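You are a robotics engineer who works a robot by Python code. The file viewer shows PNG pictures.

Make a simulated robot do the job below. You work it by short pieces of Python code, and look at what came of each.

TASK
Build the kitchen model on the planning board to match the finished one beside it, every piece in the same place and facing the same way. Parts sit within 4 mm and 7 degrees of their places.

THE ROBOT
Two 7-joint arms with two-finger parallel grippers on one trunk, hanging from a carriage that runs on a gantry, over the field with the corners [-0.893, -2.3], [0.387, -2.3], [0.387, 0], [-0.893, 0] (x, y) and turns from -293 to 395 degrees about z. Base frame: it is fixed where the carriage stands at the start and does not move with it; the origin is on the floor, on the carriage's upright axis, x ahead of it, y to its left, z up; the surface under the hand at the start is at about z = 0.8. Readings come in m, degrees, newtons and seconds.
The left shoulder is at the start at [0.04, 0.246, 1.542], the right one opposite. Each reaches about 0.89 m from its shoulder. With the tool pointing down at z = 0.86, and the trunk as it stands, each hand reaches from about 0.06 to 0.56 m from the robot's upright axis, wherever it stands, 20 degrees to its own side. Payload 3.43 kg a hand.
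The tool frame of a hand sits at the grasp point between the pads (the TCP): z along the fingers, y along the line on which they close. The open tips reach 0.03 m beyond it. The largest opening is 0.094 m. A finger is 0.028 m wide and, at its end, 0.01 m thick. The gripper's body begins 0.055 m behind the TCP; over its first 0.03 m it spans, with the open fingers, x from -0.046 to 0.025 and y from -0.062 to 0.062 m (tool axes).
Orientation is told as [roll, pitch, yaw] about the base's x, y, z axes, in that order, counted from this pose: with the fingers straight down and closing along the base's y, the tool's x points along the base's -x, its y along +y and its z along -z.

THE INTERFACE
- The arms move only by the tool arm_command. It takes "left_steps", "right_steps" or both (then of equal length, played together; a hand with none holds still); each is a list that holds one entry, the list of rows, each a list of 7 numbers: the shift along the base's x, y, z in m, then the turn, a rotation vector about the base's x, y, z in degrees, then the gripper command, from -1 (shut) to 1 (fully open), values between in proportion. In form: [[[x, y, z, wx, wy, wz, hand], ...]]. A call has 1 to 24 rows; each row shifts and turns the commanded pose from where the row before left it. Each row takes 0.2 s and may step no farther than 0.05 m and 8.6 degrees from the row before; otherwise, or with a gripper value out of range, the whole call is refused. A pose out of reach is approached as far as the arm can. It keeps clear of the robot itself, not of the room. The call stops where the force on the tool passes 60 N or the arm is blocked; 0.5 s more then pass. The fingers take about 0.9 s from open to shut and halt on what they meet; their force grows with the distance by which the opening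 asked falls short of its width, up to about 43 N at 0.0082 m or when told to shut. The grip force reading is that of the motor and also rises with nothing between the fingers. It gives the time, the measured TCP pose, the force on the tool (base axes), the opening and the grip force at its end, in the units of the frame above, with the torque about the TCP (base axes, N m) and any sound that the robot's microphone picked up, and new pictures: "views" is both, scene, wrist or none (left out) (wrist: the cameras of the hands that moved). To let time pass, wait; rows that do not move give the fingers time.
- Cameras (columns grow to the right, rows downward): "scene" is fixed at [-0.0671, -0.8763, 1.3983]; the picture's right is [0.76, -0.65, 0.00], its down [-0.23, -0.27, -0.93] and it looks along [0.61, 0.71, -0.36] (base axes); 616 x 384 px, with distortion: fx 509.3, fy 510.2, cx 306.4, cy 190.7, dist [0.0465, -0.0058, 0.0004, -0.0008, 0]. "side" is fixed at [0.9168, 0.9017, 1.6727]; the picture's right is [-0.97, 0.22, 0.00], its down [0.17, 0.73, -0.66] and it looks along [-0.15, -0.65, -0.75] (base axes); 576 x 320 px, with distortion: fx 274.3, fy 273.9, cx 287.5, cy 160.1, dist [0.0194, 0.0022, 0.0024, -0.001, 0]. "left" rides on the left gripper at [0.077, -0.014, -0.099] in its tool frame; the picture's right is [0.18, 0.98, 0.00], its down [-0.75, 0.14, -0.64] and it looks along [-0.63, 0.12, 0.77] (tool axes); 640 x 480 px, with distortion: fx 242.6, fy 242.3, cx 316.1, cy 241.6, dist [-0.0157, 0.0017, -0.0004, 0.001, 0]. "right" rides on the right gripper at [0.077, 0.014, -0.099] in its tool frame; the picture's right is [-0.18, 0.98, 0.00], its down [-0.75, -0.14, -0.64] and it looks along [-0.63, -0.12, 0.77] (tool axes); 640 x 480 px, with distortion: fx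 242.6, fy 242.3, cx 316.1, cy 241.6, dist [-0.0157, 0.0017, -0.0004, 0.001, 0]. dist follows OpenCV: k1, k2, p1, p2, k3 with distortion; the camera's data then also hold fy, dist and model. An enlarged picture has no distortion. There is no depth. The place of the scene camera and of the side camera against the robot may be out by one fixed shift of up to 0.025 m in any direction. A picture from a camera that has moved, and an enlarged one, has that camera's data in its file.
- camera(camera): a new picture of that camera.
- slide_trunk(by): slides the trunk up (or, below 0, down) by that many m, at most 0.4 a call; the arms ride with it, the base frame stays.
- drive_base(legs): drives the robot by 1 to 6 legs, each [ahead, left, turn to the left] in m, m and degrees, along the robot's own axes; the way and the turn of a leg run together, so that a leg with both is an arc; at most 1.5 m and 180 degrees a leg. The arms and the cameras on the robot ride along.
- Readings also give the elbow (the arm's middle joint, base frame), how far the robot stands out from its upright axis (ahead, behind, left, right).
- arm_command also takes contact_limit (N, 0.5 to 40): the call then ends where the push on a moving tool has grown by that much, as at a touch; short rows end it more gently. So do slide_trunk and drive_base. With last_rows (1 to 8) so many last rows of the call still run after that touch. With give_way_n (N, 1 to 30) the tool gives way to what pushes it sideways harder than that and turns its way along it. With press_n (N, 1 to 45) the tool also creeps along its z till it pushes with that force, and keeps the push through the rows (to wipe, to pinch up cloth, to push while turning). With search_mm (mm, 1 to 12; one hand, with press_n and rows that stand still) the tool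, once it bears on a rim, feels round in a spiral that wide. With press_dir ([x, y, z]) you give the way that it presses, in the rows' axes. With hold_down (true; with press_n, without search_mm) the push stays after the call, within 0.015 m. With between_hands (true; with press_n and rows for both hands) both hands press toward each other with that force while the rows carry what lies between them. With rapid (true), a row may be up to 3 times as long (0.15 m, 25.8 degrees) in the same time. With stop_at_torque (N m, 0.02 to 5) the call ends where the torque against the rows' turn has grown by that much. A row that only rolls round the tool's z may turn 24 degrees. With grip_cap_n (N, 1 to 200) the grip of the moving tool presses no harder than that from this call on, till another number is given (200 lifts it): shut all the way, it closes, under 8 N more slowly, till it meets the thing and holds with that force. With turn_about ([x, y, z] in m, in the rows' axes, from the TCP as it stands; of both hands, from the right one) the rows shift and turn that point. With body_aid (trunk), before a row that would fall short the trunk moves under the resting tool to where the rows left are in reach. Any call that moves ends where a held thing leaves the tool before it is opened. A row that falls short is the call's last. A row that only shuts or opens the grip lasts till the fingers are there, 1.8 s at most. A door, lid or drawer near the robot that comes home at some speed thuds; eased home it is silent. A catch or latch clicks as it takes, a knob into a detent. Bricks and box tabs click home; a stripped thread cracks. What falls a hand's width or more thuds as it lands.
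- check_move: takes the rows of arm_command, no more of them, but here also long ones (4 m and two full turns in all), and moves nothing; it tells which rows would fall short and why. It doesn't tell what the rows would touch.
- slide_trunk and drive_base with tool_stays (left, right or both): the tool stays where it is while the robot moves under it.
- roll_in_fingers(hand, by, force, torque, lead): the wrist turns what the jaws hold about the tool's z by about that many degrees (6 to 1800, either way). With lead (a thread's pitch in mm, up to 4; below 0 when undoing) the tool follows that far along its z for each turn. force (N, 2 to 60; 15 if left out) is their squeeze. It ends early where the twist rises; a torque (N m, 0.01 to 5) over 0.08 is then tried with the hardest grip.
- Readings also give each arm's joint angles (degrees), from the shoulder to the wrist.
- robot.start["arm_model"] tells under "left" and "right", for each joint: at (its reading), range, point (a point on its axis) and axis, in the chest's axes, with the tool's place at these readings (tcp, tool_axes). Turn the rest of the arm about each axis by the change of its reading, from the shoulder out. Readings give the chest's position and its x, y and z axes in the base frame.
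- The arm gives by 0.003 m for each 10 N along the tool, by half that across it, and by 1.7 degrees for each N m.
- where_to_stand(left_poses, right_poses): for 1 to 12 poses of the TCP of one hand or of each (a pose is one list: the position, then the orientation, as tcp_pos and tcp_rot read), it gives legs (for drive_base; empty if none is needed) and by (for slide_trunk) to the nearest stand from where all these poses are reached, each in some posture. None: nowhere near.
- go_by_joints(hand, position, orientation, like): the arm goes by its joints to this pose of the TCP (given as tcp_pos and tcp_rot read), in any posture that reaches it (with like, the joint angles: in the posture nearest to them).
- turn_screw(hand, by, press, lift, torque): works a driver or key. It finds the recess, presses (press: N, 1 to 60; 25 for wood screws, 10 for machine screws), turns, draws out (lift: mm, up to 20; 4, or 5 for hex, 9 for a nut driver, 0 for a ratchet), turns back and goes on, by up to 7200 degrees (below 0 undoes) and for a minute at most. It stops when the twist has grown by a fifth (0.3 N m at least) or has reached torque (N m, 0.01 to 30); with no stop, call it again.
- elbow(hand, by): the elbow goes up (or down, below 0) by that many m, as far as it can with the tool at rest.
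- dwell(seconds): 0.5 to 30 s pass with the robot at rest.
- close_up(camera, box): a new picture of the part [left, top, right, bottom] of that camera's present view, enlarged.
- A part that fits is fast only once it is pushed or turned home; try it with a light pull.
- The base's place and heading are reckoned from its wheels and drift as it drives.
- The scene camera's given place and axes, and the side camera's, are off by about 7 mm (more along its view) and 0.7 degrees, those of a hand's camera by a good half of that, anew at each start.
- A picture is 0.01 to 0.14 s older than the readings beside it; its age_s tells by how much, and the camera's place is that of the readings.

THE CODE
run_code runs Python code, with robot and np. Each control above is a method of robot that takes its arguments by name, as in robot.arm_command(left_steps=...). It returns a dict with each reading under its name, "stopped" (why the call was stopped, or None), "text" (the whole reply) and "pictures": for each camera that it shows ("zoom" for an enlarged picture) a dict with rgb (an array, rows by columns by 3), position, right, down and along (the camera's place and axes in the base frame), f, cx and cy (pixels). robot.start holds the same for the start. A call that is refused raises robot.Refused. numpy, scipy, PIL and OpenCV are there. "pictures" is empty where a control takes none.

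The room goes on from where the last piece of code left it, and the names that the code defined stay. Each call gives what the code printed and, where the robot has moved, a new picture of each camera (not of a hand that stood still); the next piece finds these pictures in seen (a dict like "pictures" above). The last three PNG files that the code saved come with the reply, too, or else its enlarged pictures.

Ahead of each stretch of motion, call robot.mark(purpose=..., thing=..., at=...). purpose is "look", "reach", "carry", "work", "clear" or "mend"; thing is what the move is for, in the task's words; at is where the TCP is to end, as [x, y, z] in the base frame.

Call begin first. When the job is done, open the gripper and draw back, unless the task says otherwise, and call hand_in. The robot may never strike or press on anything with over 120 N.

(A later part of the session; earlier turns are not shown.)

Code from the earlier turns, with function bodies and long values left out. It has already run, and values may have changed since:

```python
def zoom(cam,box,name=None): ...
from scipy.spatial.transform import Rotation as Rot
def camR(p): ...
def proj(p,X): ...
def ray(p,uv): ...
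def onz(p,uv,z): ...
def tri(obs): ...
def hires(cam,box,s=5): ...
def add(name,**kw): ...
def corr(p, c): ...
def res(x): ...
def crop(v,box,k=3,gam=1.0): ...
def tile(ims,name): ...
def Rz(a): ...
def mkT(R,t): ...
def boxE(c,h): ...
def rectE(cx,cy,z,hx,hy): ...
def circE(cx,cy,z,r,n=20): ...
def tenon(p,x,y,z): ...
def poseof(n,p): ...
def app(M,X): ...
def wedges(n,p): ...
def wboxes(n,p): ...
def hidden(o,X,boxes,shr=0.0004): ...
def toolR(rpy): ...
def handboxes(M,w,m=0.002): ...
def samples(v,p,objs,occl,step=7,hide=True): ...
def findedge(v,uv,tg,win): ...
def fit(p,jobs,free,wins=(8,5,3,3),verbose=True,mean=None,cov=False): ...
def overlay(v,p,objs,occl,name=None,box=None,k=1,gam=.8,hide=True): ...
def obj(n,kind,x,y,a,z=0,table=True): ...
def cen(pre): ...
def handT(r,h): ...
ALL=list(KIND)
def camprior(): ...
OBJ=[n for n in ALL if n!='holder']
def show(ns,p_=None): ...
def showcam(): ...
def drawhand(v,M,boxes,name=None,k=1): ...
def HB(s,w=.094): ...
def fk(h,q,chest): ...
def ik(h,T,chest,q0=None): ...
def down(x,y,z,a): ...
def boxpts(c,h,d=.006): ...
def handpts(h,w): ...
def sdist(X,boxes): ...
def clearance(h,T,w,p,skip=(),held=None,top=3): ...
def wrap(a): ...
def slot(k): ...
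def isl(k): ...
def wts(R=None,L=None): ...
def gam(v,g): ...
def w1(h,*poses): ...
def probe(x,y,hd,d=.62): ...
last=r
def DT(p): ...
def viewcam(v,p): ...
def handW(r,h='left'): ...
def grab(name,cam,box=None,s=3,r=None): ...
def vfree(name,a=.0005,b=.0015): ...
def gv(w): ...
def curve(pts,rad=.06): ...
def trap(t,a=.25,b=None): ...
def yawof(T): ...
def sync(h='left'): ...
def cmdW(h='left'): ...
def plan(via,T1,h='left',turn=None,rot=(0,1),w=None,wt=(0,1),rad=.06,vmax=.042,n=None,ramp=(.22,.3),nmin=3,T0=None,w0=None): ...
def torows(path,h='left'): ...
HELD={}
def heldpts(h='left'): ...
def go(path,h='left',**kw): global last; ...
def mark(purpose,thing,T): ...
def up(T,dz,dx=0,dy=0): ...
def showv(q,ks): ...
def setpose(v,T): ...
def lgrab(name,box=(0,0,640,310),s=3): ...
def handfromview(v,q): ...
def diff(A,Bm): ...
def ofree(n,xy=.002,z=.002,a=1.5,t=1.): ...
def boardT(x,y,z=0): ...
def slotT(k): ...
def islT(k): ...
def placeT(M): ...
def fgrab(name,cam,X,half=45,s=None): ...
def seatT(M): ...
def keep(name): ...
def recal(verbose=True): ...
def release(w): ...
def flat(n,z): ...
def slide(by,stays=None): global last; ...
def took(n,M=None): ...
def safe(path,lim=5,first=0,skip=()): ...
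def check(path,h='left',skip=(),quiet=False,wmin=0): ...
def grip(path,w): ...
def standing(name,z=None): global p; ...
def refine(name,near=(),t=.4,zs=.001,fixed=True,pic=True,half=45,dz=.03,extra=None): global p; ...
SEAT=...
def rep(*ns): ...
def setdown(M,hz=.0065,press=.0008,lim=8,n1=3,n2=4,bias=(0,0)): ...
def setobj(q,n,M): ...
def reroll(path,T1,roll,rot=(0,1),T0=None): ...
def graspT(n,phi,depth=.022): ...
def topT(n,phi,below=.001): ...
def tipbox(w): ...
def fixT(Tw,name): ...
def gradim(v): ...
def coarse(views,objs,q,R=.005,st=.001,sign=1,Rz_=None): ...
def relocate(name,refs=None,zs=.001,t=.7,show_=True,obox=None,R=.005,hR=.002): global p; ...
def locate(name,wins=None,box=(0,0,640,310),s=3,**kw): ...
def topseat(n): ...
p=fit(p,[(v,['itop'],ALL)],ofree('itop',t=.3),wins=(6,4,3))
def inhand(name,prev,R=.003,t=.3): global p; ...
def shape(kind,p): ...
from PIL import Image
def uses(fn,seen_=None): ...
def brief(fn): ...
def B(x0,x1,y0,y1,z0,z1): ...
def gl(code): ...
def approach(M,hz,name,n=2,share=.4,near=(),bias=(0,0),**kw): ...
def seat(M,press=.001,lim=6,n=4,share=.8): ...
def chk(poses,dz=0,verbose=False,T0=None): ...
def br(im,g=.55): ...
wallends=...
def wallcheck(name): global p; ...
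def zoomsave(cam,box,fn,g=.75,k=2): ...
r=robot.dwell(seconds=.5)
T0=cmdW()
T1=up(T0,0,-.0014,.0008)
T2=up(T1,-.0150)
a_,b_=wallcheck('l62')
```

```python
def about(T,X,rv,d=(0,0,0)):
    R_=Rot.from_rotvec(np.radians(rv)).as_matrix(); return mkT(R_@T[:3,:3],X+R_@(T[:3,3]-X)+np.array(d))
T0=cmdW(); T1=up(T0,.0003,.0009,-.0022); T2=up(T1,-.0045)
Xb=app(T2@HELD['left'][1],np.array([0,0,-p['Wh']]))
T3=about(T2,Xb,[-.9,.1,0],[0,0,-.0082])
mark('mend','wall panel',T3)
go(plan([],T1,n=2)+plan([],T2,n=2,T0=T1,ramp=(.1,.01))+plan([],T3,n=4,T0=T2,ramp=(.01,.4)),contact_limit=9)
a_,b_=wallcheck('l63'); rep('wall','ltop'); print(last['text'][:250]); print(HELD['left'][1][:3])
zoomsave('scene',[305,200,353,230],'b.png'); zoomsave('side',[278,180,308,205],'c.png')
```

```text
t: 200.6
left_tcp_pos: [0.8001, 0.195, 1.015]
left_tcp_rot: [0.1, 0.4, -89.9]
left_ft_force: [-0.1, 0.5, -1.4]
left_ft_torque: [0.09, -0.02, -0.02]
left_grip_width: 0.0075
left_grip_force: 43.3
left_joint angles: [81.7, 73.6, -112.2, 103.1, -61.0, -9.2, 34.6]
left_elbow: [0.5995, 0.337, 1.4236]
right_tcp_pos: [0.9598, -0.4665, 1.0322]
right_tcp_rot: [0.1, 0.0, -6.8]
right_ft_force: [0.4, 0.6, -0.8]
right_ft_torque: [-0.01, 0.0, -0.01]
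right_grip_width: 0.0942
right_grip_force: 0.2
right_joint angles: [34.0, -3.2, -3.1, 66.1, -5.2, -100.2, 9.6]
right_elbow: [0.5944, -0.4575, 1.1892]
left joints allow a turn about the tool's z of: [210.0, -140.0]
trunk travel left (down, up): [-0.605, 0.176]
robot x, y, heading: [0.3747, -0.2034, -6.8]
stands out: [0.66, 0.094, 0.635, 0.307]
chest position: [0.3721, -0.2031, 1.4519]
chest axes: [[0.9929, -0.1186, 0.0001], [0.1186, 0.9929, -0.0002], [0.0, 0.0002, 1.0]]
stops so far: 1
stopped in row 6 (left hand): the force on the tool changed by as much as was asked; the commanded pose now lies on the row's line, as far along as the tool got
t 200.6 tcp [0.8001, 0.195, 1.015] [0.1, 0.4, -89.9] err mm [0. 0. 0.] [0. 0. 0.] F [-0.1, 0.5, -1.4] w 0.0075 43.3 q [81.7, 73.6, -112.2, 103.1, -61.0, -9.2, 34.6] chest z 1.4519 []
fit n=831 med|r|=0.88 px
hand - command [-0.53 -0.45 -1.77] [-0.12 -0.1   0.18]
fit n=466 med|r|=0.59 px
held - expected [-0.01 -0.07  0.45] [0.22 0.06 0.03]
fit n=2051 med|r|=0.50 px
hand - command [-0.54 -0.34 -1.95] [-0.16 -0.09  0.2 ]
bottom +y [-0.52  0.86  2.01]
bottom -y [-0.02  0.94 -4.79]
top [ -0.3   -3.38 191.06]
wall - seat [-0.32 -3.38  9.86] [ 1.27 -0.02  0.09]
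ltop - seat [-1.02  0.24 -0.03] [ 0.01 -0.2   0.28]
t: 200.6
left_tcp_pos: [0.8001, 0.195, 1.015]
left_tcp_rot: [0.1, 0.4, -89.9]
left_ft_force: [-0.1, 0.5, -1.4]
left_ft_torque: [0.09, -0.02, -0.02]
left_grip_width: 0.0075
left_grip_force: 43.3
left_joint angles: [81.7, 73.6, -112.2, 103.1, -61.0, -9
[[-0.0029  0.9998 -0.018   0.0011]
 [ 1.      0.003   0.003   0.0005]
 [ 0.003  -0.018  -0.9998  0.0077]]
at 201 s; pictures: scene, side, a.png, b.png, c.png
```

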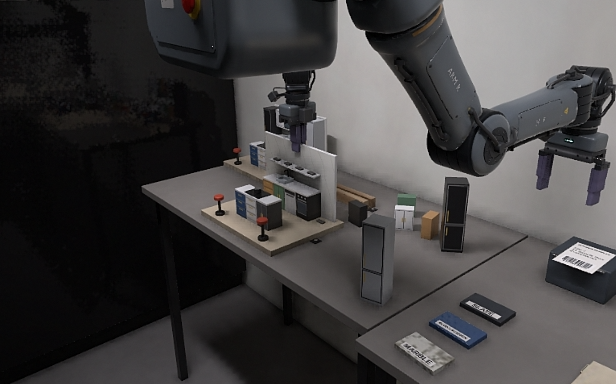

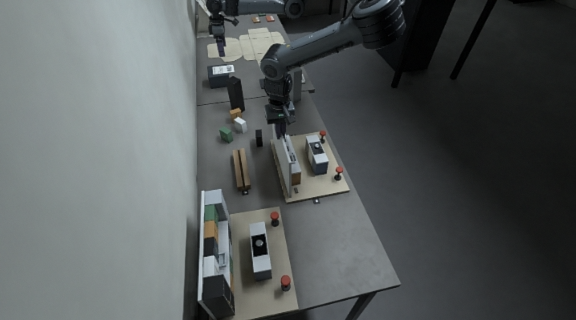

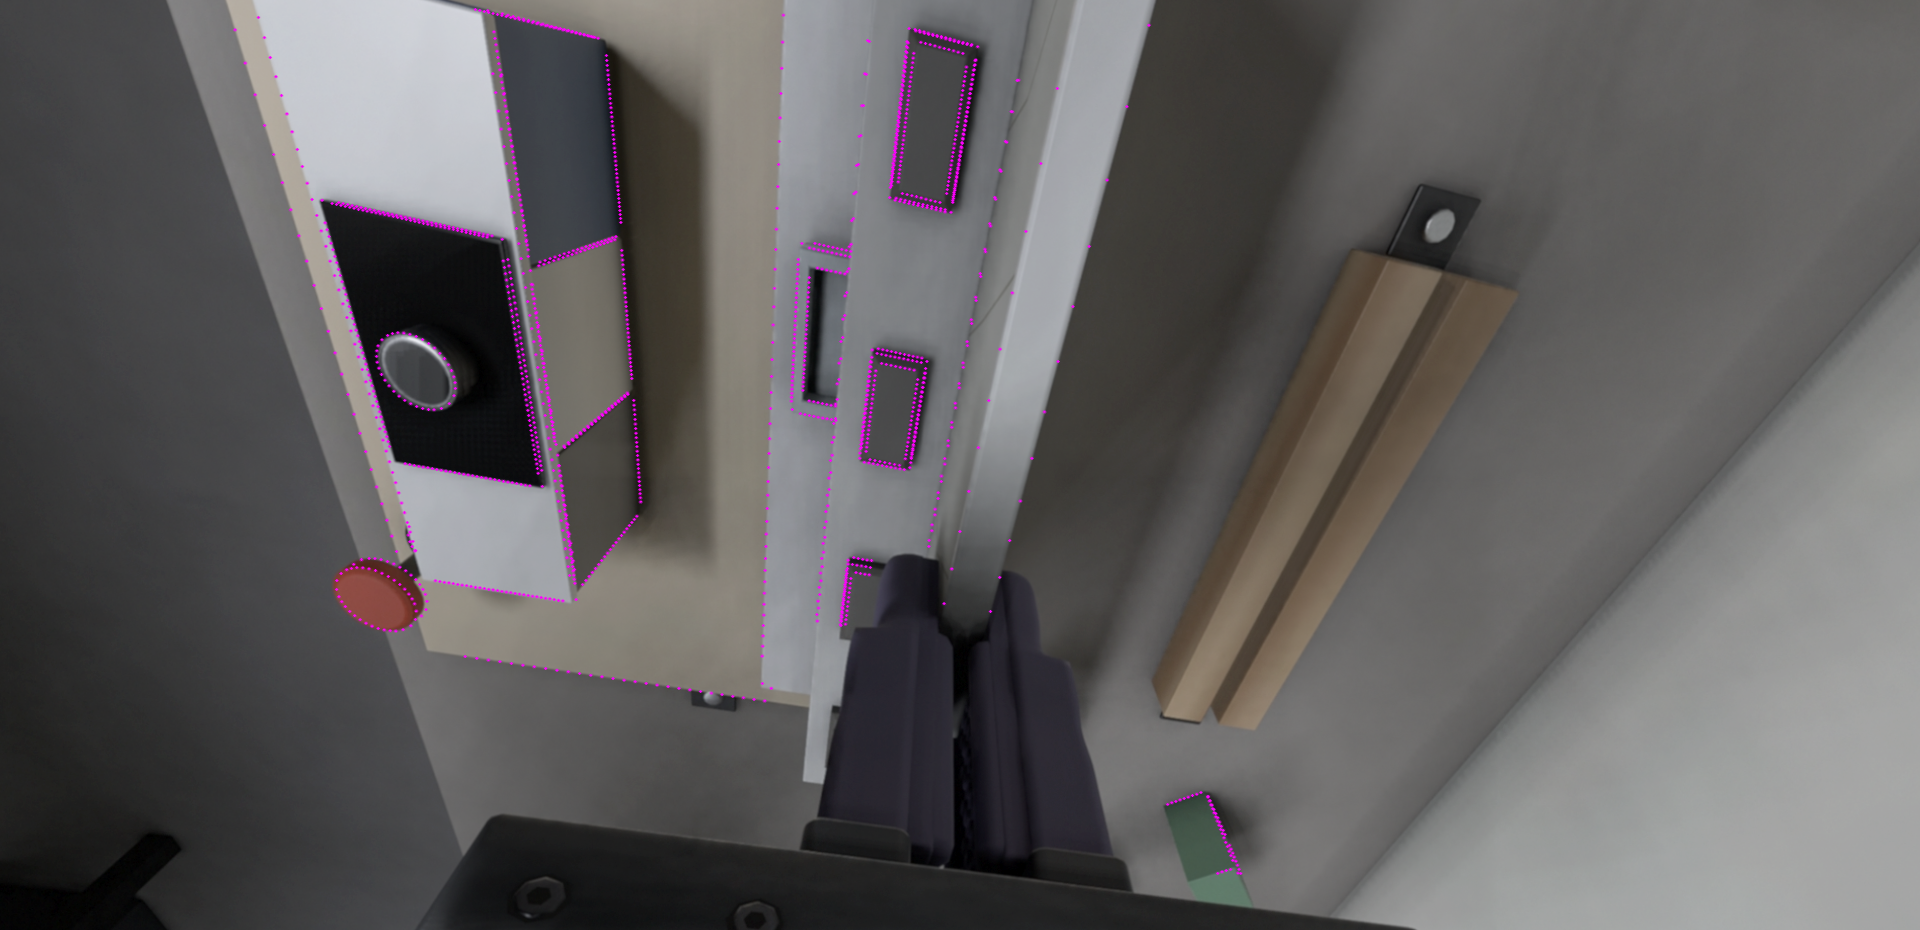

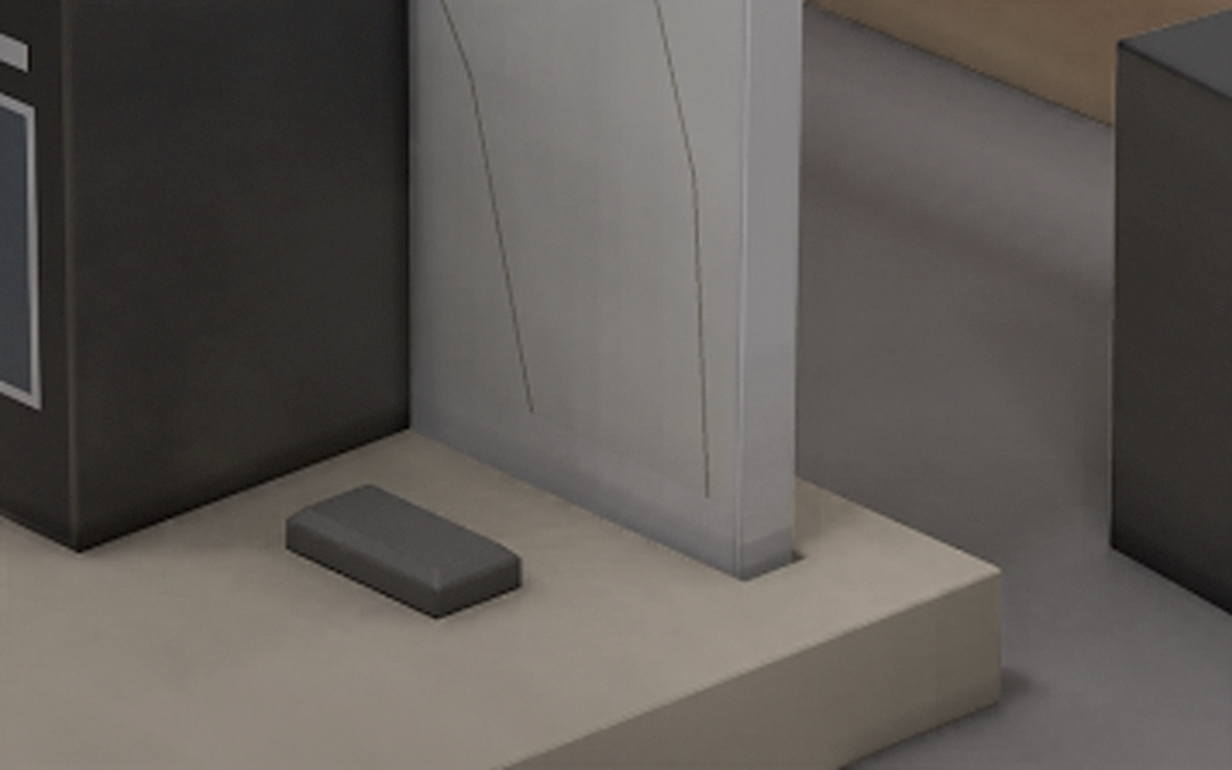

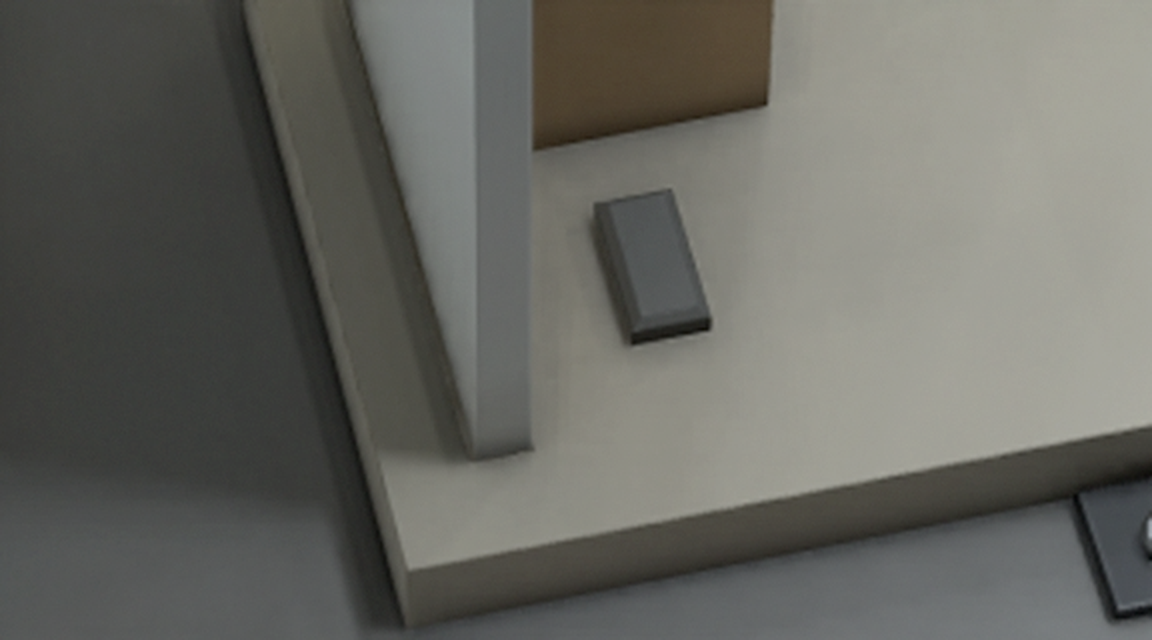

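```python
T0=cmdW(); T1=up(T0,.0026,.0002,0); T2=up(T1,0,0,-.0018)
go([(T1,0.)]+plan([],T2,n=2,T0=T1)+[(T2,0.)]*2,contact_limit=6)
a_,b_=wallcheck('l64'); rep('wall','ltop'); print(last['text'][:250]); print(HELD['left'][1][:3])
zoomsave('scene',[305,200,353,230],'b.png'); zoomsave('side',[278,180,308,205],'c.png')
```

```text
t 201.8 tcp [0.802, 0.1946, 1.0161] [-0.1, 0.0, -90.0] err mm [ 1.7  1.4 -1.5] [-0.4  0.2 -0.1] F [-0.5, 0.9, -3.0] w 0.0075 43.0 q [81.8, 73.7, -112.0, 103.2, -61.3, -8.8, 34.6] chest z 1.452 []
fit n=820 med|r|=0.87 px
hand - command [-0.81 -0.11 -2.35] [-0.28  0.08  0.08]
fit n=464 med|r|=0.58 px
held - expected [-0.02 -0.12  0.2 ] [ 0.15 -0.11 -0.05]
fit n=2067 med|r|=0.50 px
hand - command [-0.76  0.25 -2.75] [-0.4   0.12  0.12]
bottom +y [-0.44 -1.08  3.27]
bottom -y [-0.59 -1.02 -2.41]
top [ -0.4   -4.62 192.9 ]
wall - seat [-0.42 -4.62 11.7 ] [ 1.06  0.03 -0.03]
ltop - seat [-1.02  0.25 -0.03] [ 0.01 -0.2   0.26]
t: 201.8
left_tcp_pos: [0.802, 0.1946, 1.0161]
left_tcp_rot: [-0.1, 0.0, -90.0]
left_ft_force: [-0.5, 0.9, -3.0]
left_mean force: [0.21, 0.31, -2.5]
left_ft_torque: [0.09, -0.03, 0.0]
left_grip_width: 0.0075
left_grip_force: 43.0
left_joint angles: [
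[[-0.0036  0.9998 -0.0185  0.0011]
 [ 1.      0.0036  0.0002  0.0005]
 [ 0.0003 -0.0185 -0.9998  0.0076]]
at 202 s; pictures: scene, side, a.png, b.png, c.png
```

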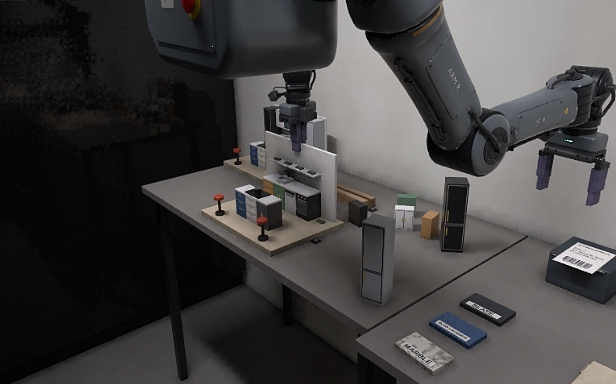

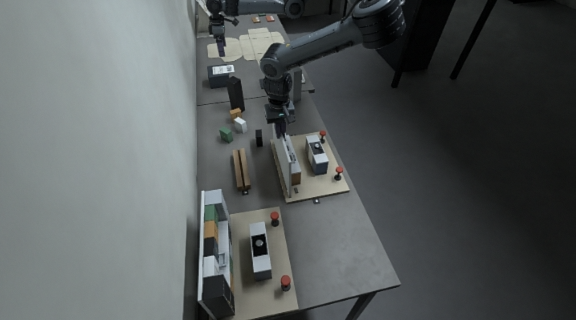

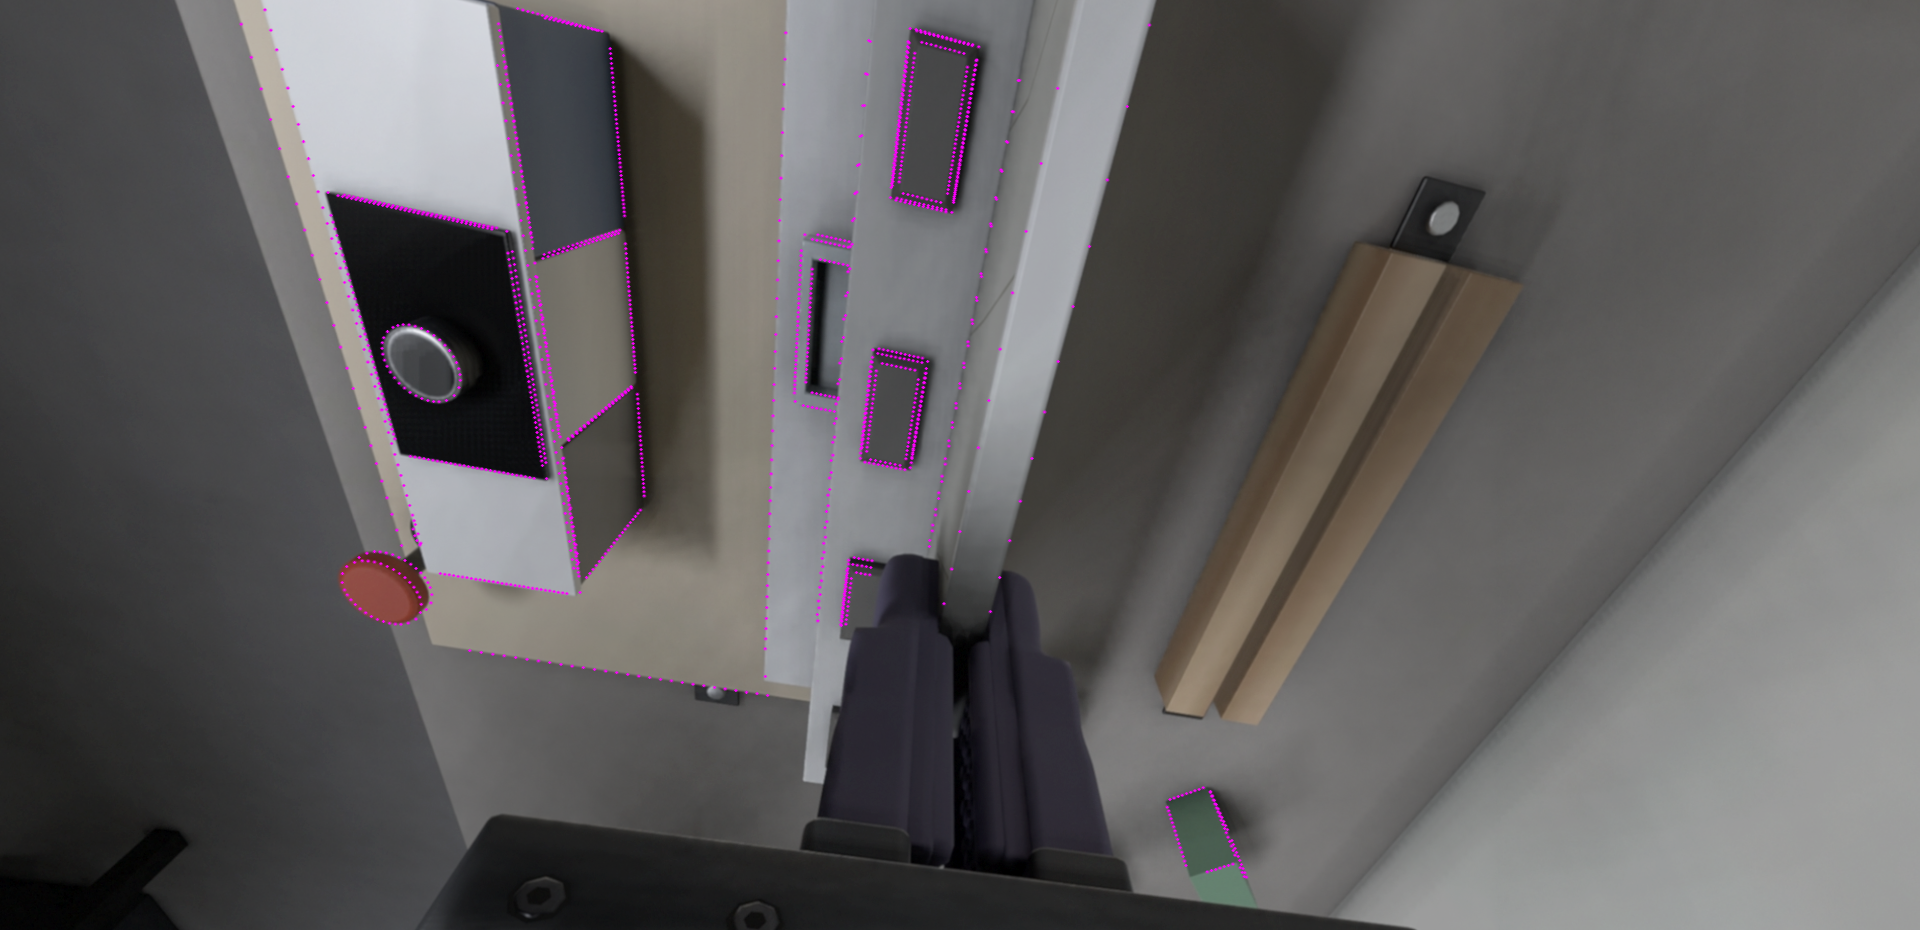

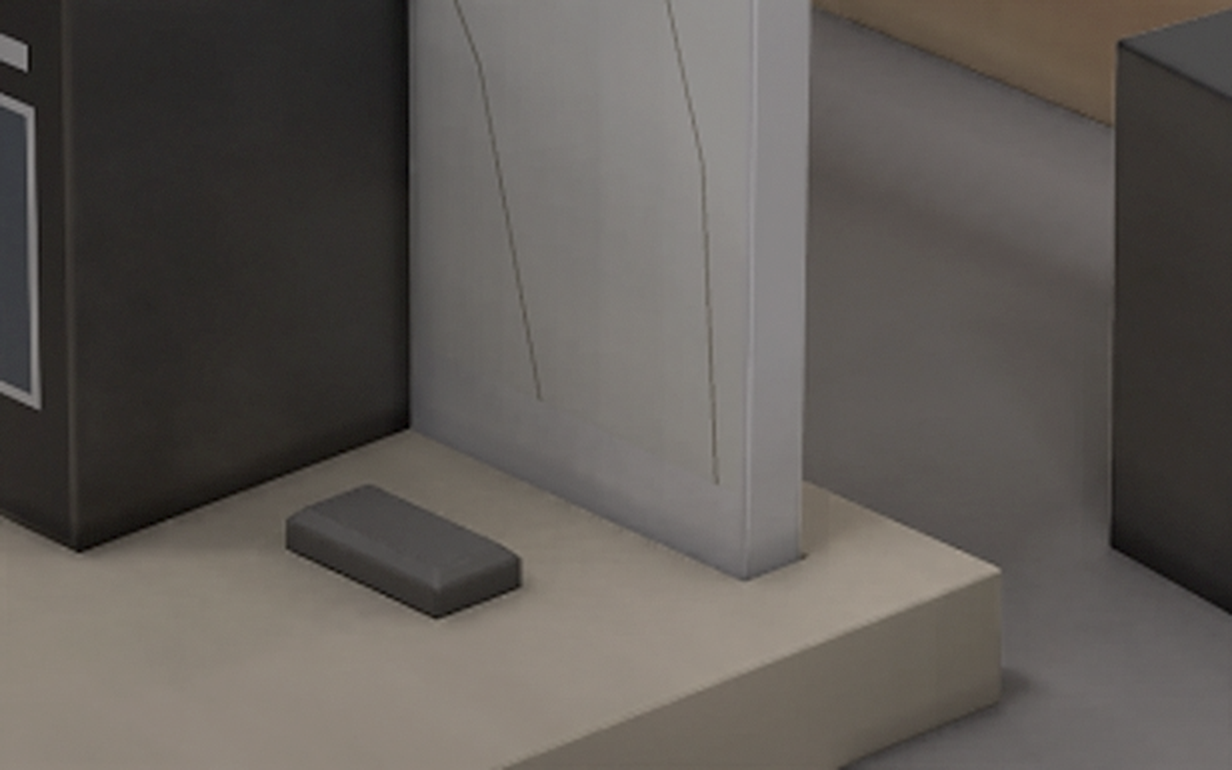

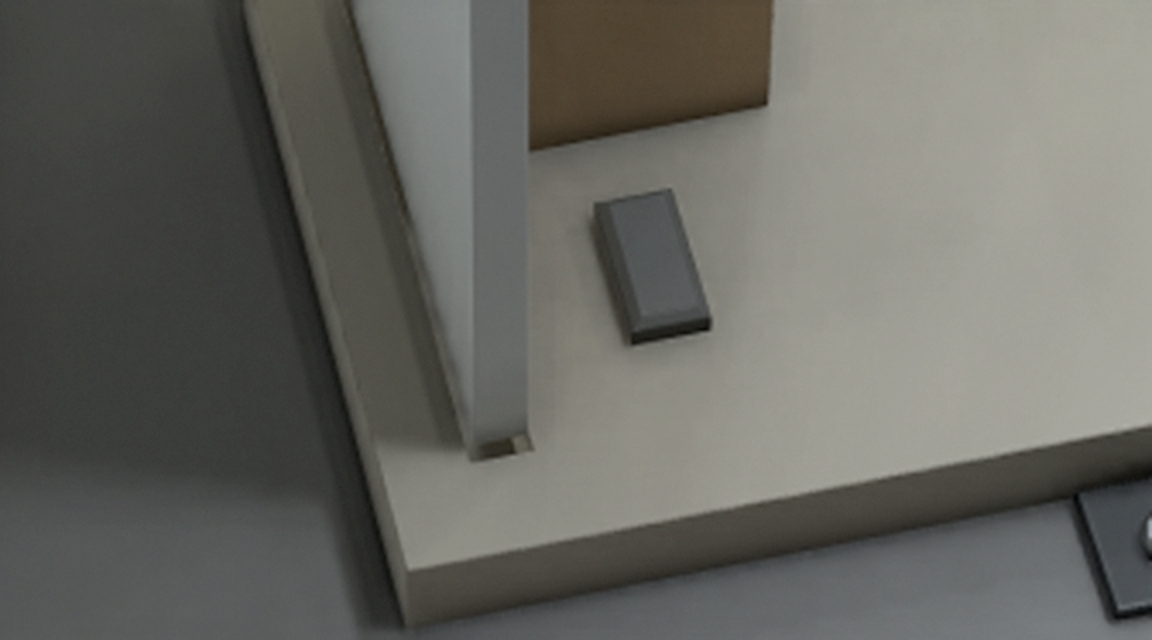

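```python
T0=cmdW(); T1=up(T0,-.006,0,-.0002)
Xb=app(T1@HELD['left'][1],np.array([0,0,-p['Wh']]))
T2=about(T1,Xb,[-1.0,0,0],[0,.0005,-.0075])
mark('carry','wall panel',T2)
go(plan([],T1,n=3,ramp=(.2,.01))+plan([],T2,n=4,T0=T1,ramp=(.01,.4)),contact_limit=10)
a_,b_=wallcheck('l65'); rep('wall','ltop'); print(last['text'][:250]); print(HELD['left'][1][:3])
zoomsave('scene',[305,200,353,230],'b.png'); zoomsave('side',[278,180,308,205],'c.png')
```

```text
t 203.5 tcp [0.8007, 0.198, 1.0051] [-0.1, -1.0, -90.0] err mm [0.4 1.  0.9] [-0.4  0.2 -0.1] F [-0.3, 2.6, 1.4] w 0.0075 43.3 q [80.2, 73.4, -112.2, 101.4, -58.9, -7.8, 32.9] chest z 1.4521 []
fit n=838 med|r|=0.83 px
hand - command [-0.49 -0.34  0.04] [-0.26  0.09 -0.  ]
fit n=466 med|r|=0.55 px
held - expected [ 0.14 -0.18 -0.57] [ 0.03  0.19 -0.01]
fit n=2019 med|r|=0.51 px
hand - command [-0.58 -0.01 -0.51] [-0.4   0.13  0.05]
bottom +y [ -0.34  -1.21 -10.99]
bottom -y [ -0.81  -1.21 -10.96]
top [ -0.17  -1.19 181.52]
wall - seat [-0.18 -1.19  0.32] [-0.01  0.12 -0.09]
ltop - seat [-1.06  0.24 -0.03] [ 0.01 -0.2   0.29]
t: 203.5
left_tcp_pos: [0.8007, 0.198, 1.0051]
left_tcp_rot: [-0.1, -1.0, -90.0]
left_ft_force: [-0.3, 2.6, 1.4]
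left_ft_torque: [-0.2, 0.06, -0.08]
left_grip_width: 0.0075
left_grip_force: 43.3
left_joint angles: [80.2, 73.4, -112.2, 101.4, -58.9, -
[[-0.0035  0.9998 -0.0174  0.0011]
 [ 1.      0.0035  0.0017  0.0005]
 [ 0.0018 -0.0174 -0.9998  0.0078]]
at 204 s; pictures: scene, left, side, a.png, b.png, c.png
```

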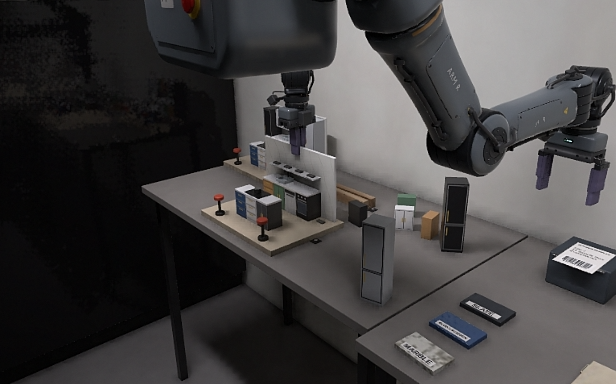

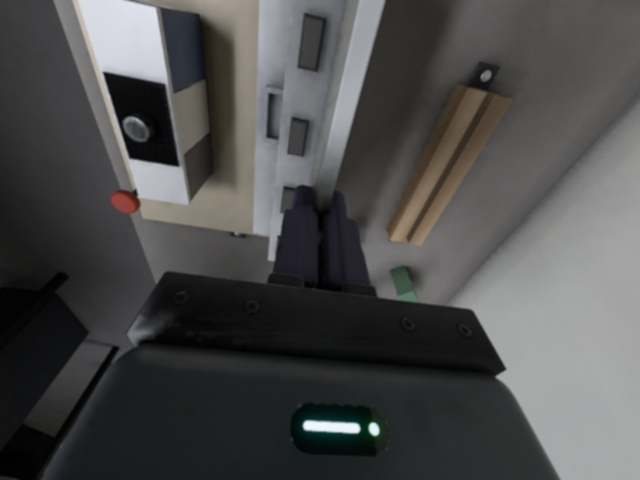

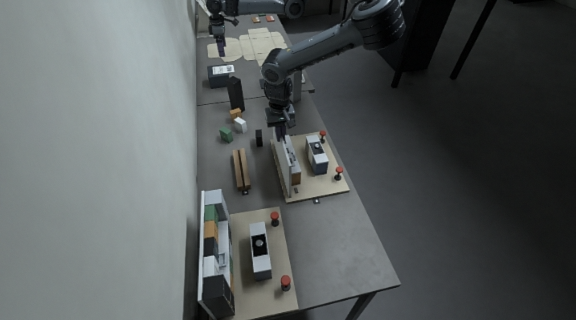

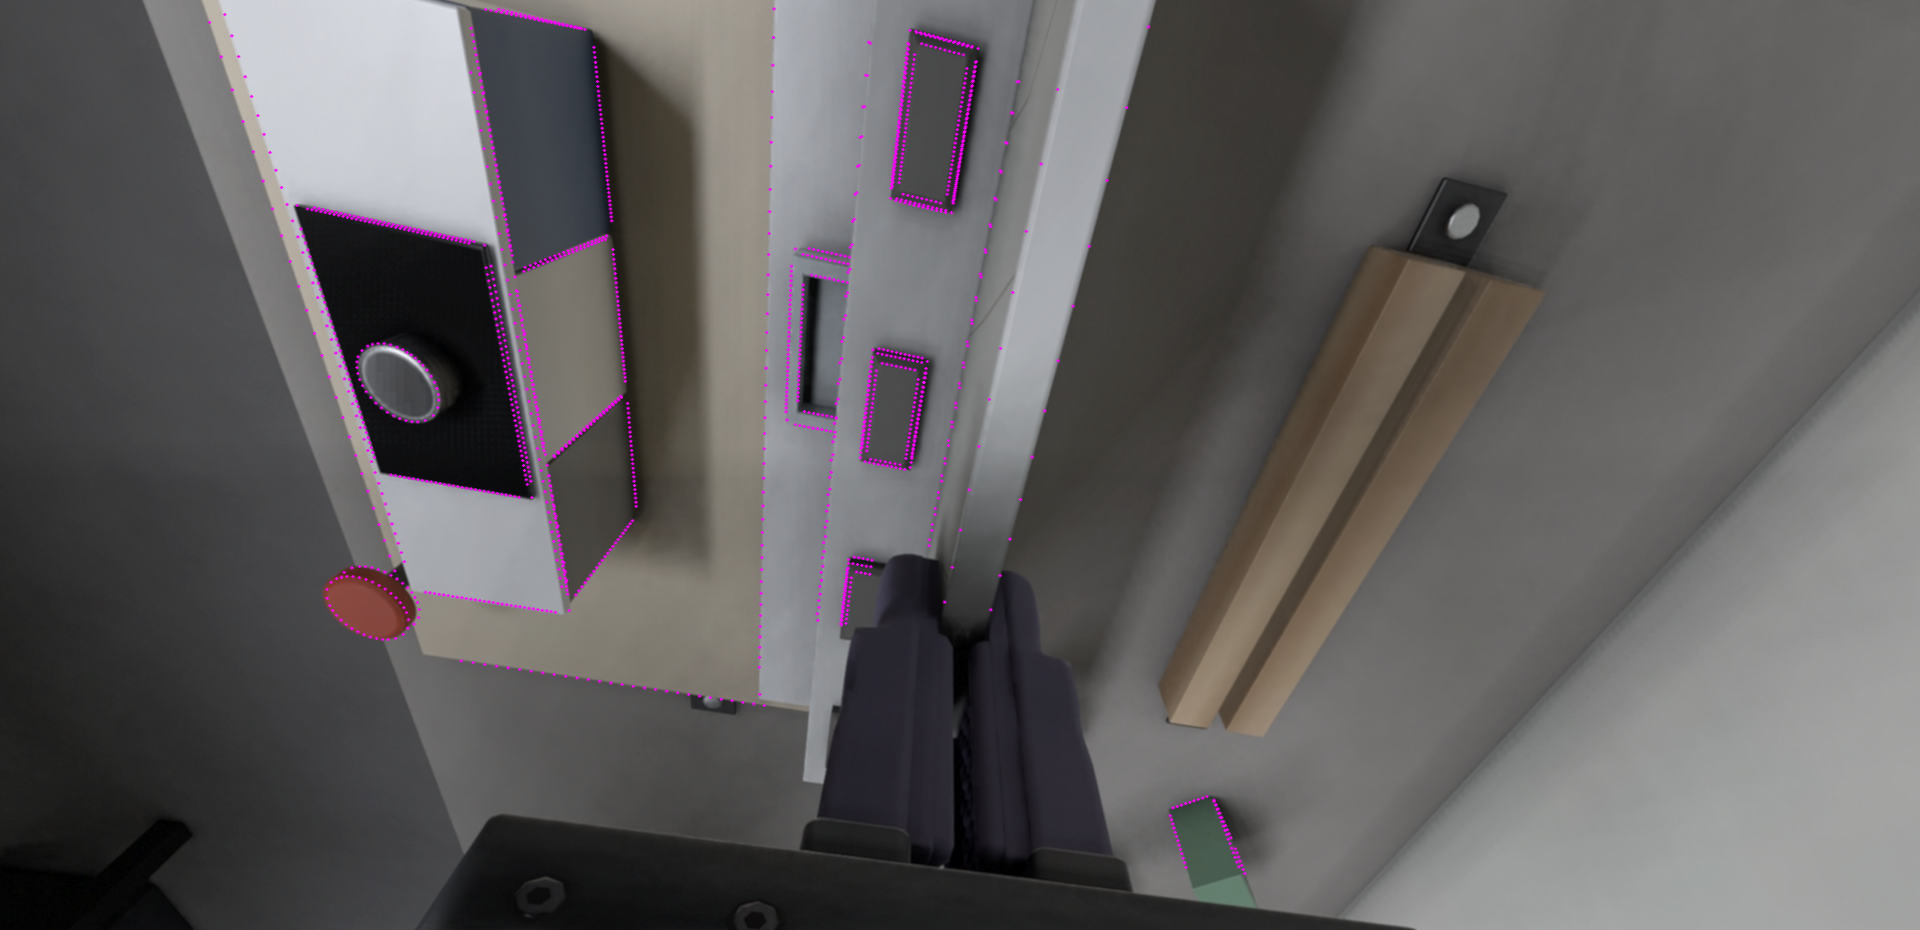

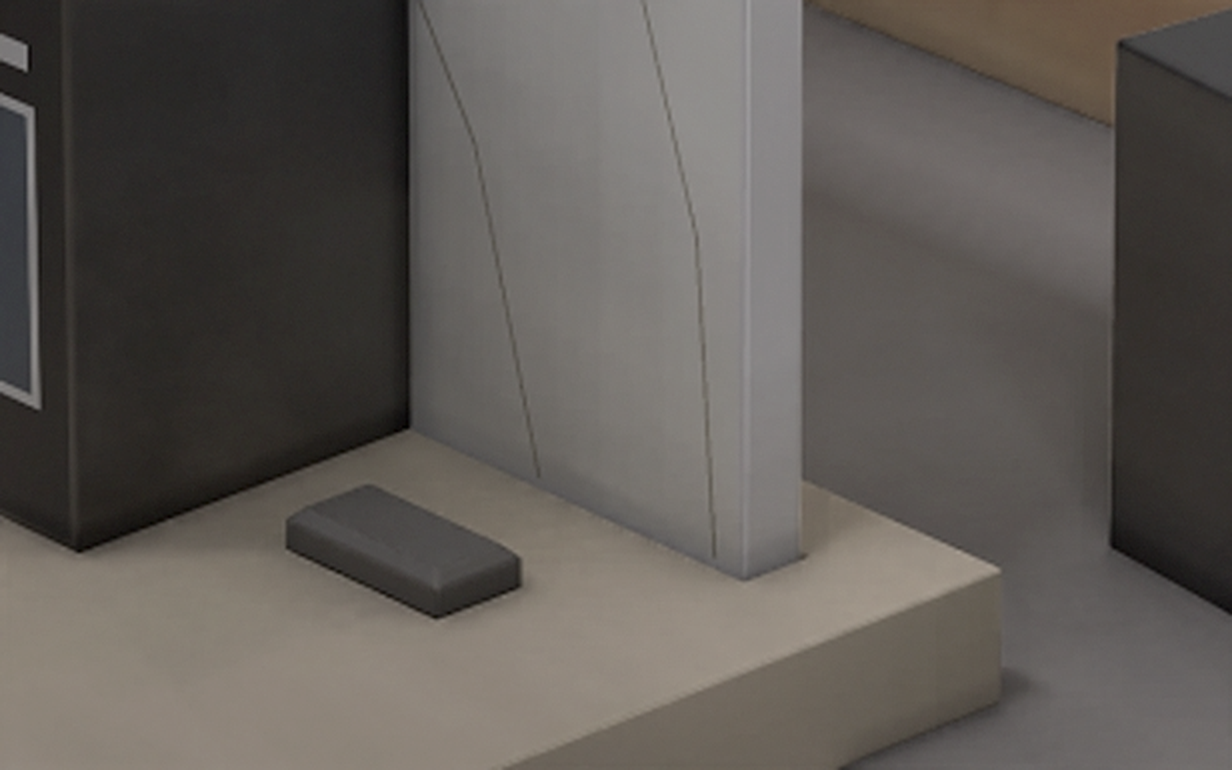

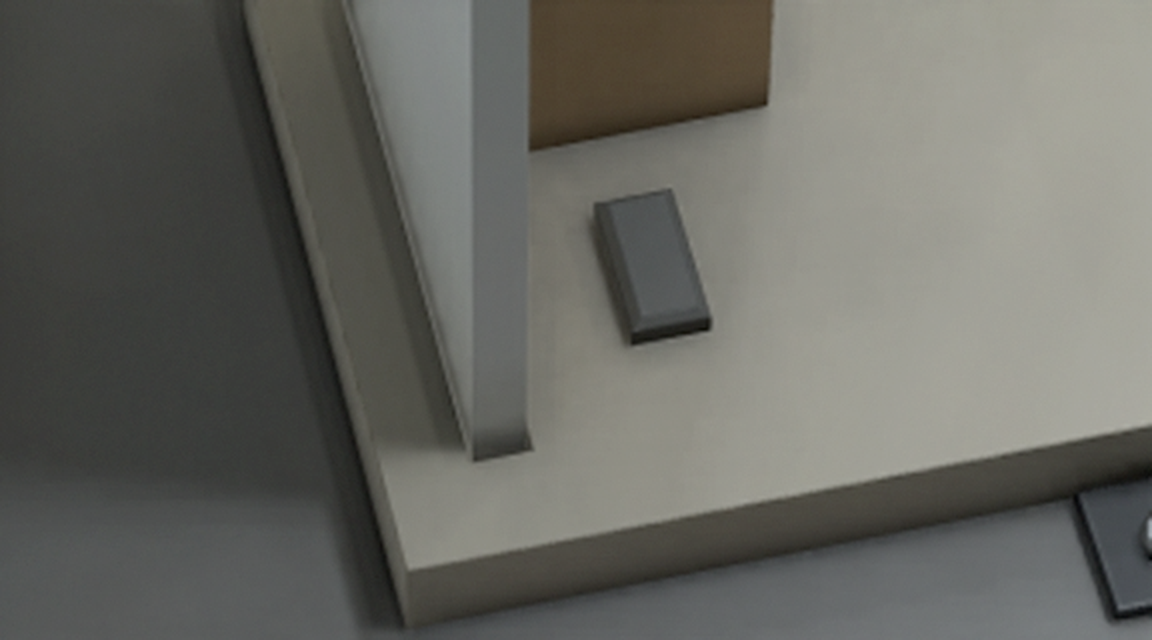

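```python
for k_,y_ in (('wwhite',1.5),('wblack',.5),('worange',-.5),('wgreen',-1.5)):
    SEAT[k_]=(lambda y_: lambda: poseof('wall',p)@mkT(np.eye(3),[p['shx'],y_*p['pitch'],-p['shz']]))(y_)
def wgrasp(n,depth,off,flip=0):
    T_=graspT(n,flip,depth); a_=np.radians(p[n+'.a']); return up(T_,0,-off*np.cos(a_),-off*np.sin(a_))
rel=release(.026); T0=rel[-1][0]
Tg=wgrasp('wwhite',.019,.004)
path=plan([[T0[0,3],T0[1,3],1.058],[.86,.04,1.05],[Tg[0,3],Tg[1,3],.96]],Tg,T0=T0,w0=.026,w=.064,wt=(.25,.6),rot=(.15,.8),rad=.05,turn=yawof(Tg)-yawof(T0))
ok=safe(rel+path,first=1)
for T_,w in path: print(np.round(T_[:3,3],3),round(yawof(T_),1),round(w,3))
```

```text
27 rows: wall 9; wall 9; wall 9; wall 9; wall 9; wall 17; wall 26; wall 28; wall 27; wall 27; wall 27; wall 28; wall 41; wall 62; wall 70; wall 76; wall 82; wall 89; wwhite 74; wwhite 54; wwhite 36; wwhite 20; wwhite 9; wwhite 8; wwhite 8; wwhite 8; wwhite 8;
every row is in reach
[0.801 0.198 1.007] -90.2 0.026
[0.801 0.198 1.013] -90.2 0.026
[0.801 0.197 1.023] -90.2 0.026
[0.802 0.193 1.037] -90.1 0.026
[0.807 0.181 1.05 ] -87.6 0.026
[0.814 0.161 1.056] -80.9 0.026
[0.823 0.139 1.055] -72.4 0.028
[0.831 0.117 1.054] -63.9 0.032
[0.839 0.096 1.053] -55.4 0.036
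[0.847 0.074 1.051] -46.9 0.041
[0.856 0.053 1.047] -38.4 0.045
[0.866 0.032 1.04 ] -29.9 0.049
[0.875 0.014 1.03 ] -21.4 0.053
[ 0.885 -0.004  1.018] -12.9 0.057
[ 0.895 -0.021  1.005] -4.4 0.061
[ 0.905 -0.038  0.993] 4.1 0.064
[ 0.915 -0.054  0.979] 12.6 0.064
[ 0.923 -0.068  0.962] 21.2 0.064
[ 0.928 -0.077  0.943] 29.5 0.064
[ 0.93  -0.081  0.924] 35.0 0.064
[ 0.931 -0.082  0.907] 36.3 0.064
[ 0.931 -0.082  0.894] 36.3 0.064
[ 0.931 -0.082  0.883] 36.3 0.064
[ 0.931 -0.082  0.876] 36.3 0.064
[ 0.931 -0.082  0.871] 36.3 0.064
[ 0.931 -0.082  0.87 ] 36.3 0.064
at 204 s; pictures: scene, side
```

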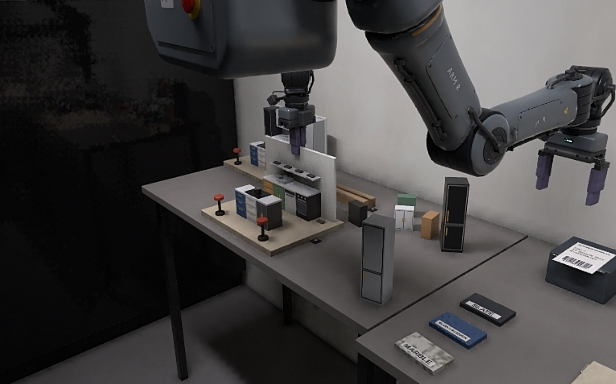

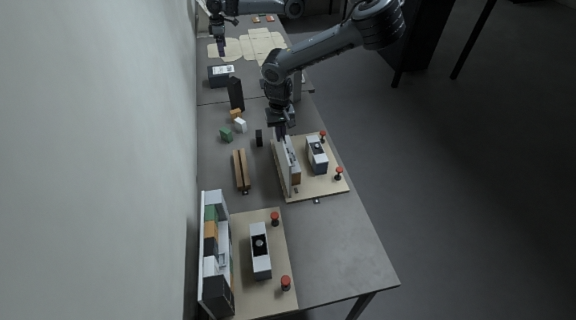

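```python
mark('clear','wall panel',T0); go(rel)
locate('l66'); refine('l66',['wall','ltop'],dz=-.09,half=80,extra=ofree('wall',xy=.003,z=.001,a=.5,t=1),pic=False); rep('wall','ltop'); wallends()
T0=cmdW()
path=plan([[T0[0,3],T0[1,3],1.058],[.86,.04,1.05],[Tg[0,3],Tg[1,3],.96]],Tg,w=.064,wt=(.25,.6),rot=(.1,.88),rad=.05,turn=yawof(Tg)-yawof(T0),ramp=(.15,.2))
print(len(path))
if len(path)<=22 and safe(path,first=1) and abs(p['wall.ry'])<2.5:
    mark('reach','white wall unit',Tg); go(grip(path,0.)); took('wwhite'); locate('l67'); standing('l67')
```

```text
t 204.7 tcp [0.8015, 0.1971, 1.0042] [0.1, -1.0, -89.9] err mm [1.2 0.1 0. ] [-0.4  0.  -0. ] F [0.1, 0.4, -0.3] w 0.0263 0.0 q [80.2, 73.4, -112.2, 101.5, -58.9, -7.9, 32.9] chest z 1.452 []
fit n=1278 med|r|=0.78 px
hand - command [ 0.02 -1.24 -0.46] [-0.21  0.01  0.13]
fit n=2001 med|r|=0.51 px
hand - command [ 0.31 -0.97 -0.3 ] [-0.34  0.07  0.08]
wall - seat [ 0.06 -1.09  0.32] [-0.    0.14 -0.17]
ltop - seat [-1.01  0.25 -0.04] [ 0.01 -0.2   0.35]
bottom +y [  0.05  -1.1  -10.99]
bottom -y [ -0.84  -1.1  -10.97]
top [  0.07  -1.09 181.52]
22
22 rows: wall 9; wall 9; wall 8; wall 19; wall 28; wall 28; wall 27; wall 27; wall 28; wall 36; wall 56; wall 70; wall 77; wall 83; wwhite 91; wwhite 72; wwhite 50; wwhite 27; wwhite 10; wwhite 8; wwhite 8; wwhite 8;
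every row is in reach
t 210.7 tcp [0.934, -0.0824, 0.8684] [0.0, -0.5, 36.3] err mm [ 2.3 -0.4 -0.7] [ 0.3  -0.4  -0.31] F [-0.4, -0.9, -0.3] w 0.049 43.2 q [58.5, 15.6, -91.0, 43.5, -60.8, -14.0, 157.8] chest z 1.4507 []
fit n=693 med|r|=0.52 px
hand - command [ 1.3  -0.57 -2.18] [ 0.45 -0.37 -0.08]
fit n=124 med|r|=0.08 px
held - expected [-1.27 -0.99  2.44] [-0.12  0.2   0.04]
fit n=124 med|r|=0.48 px
[[-0.9999 -0.0019 -0.0098 -0.0024]
 [-0.0019  1.      0.0026  0.0004]
 [ 0.0098  0.0026 -0.9999  0.0682]]
at 211 s; pictures: scene, left, side, a.png
```

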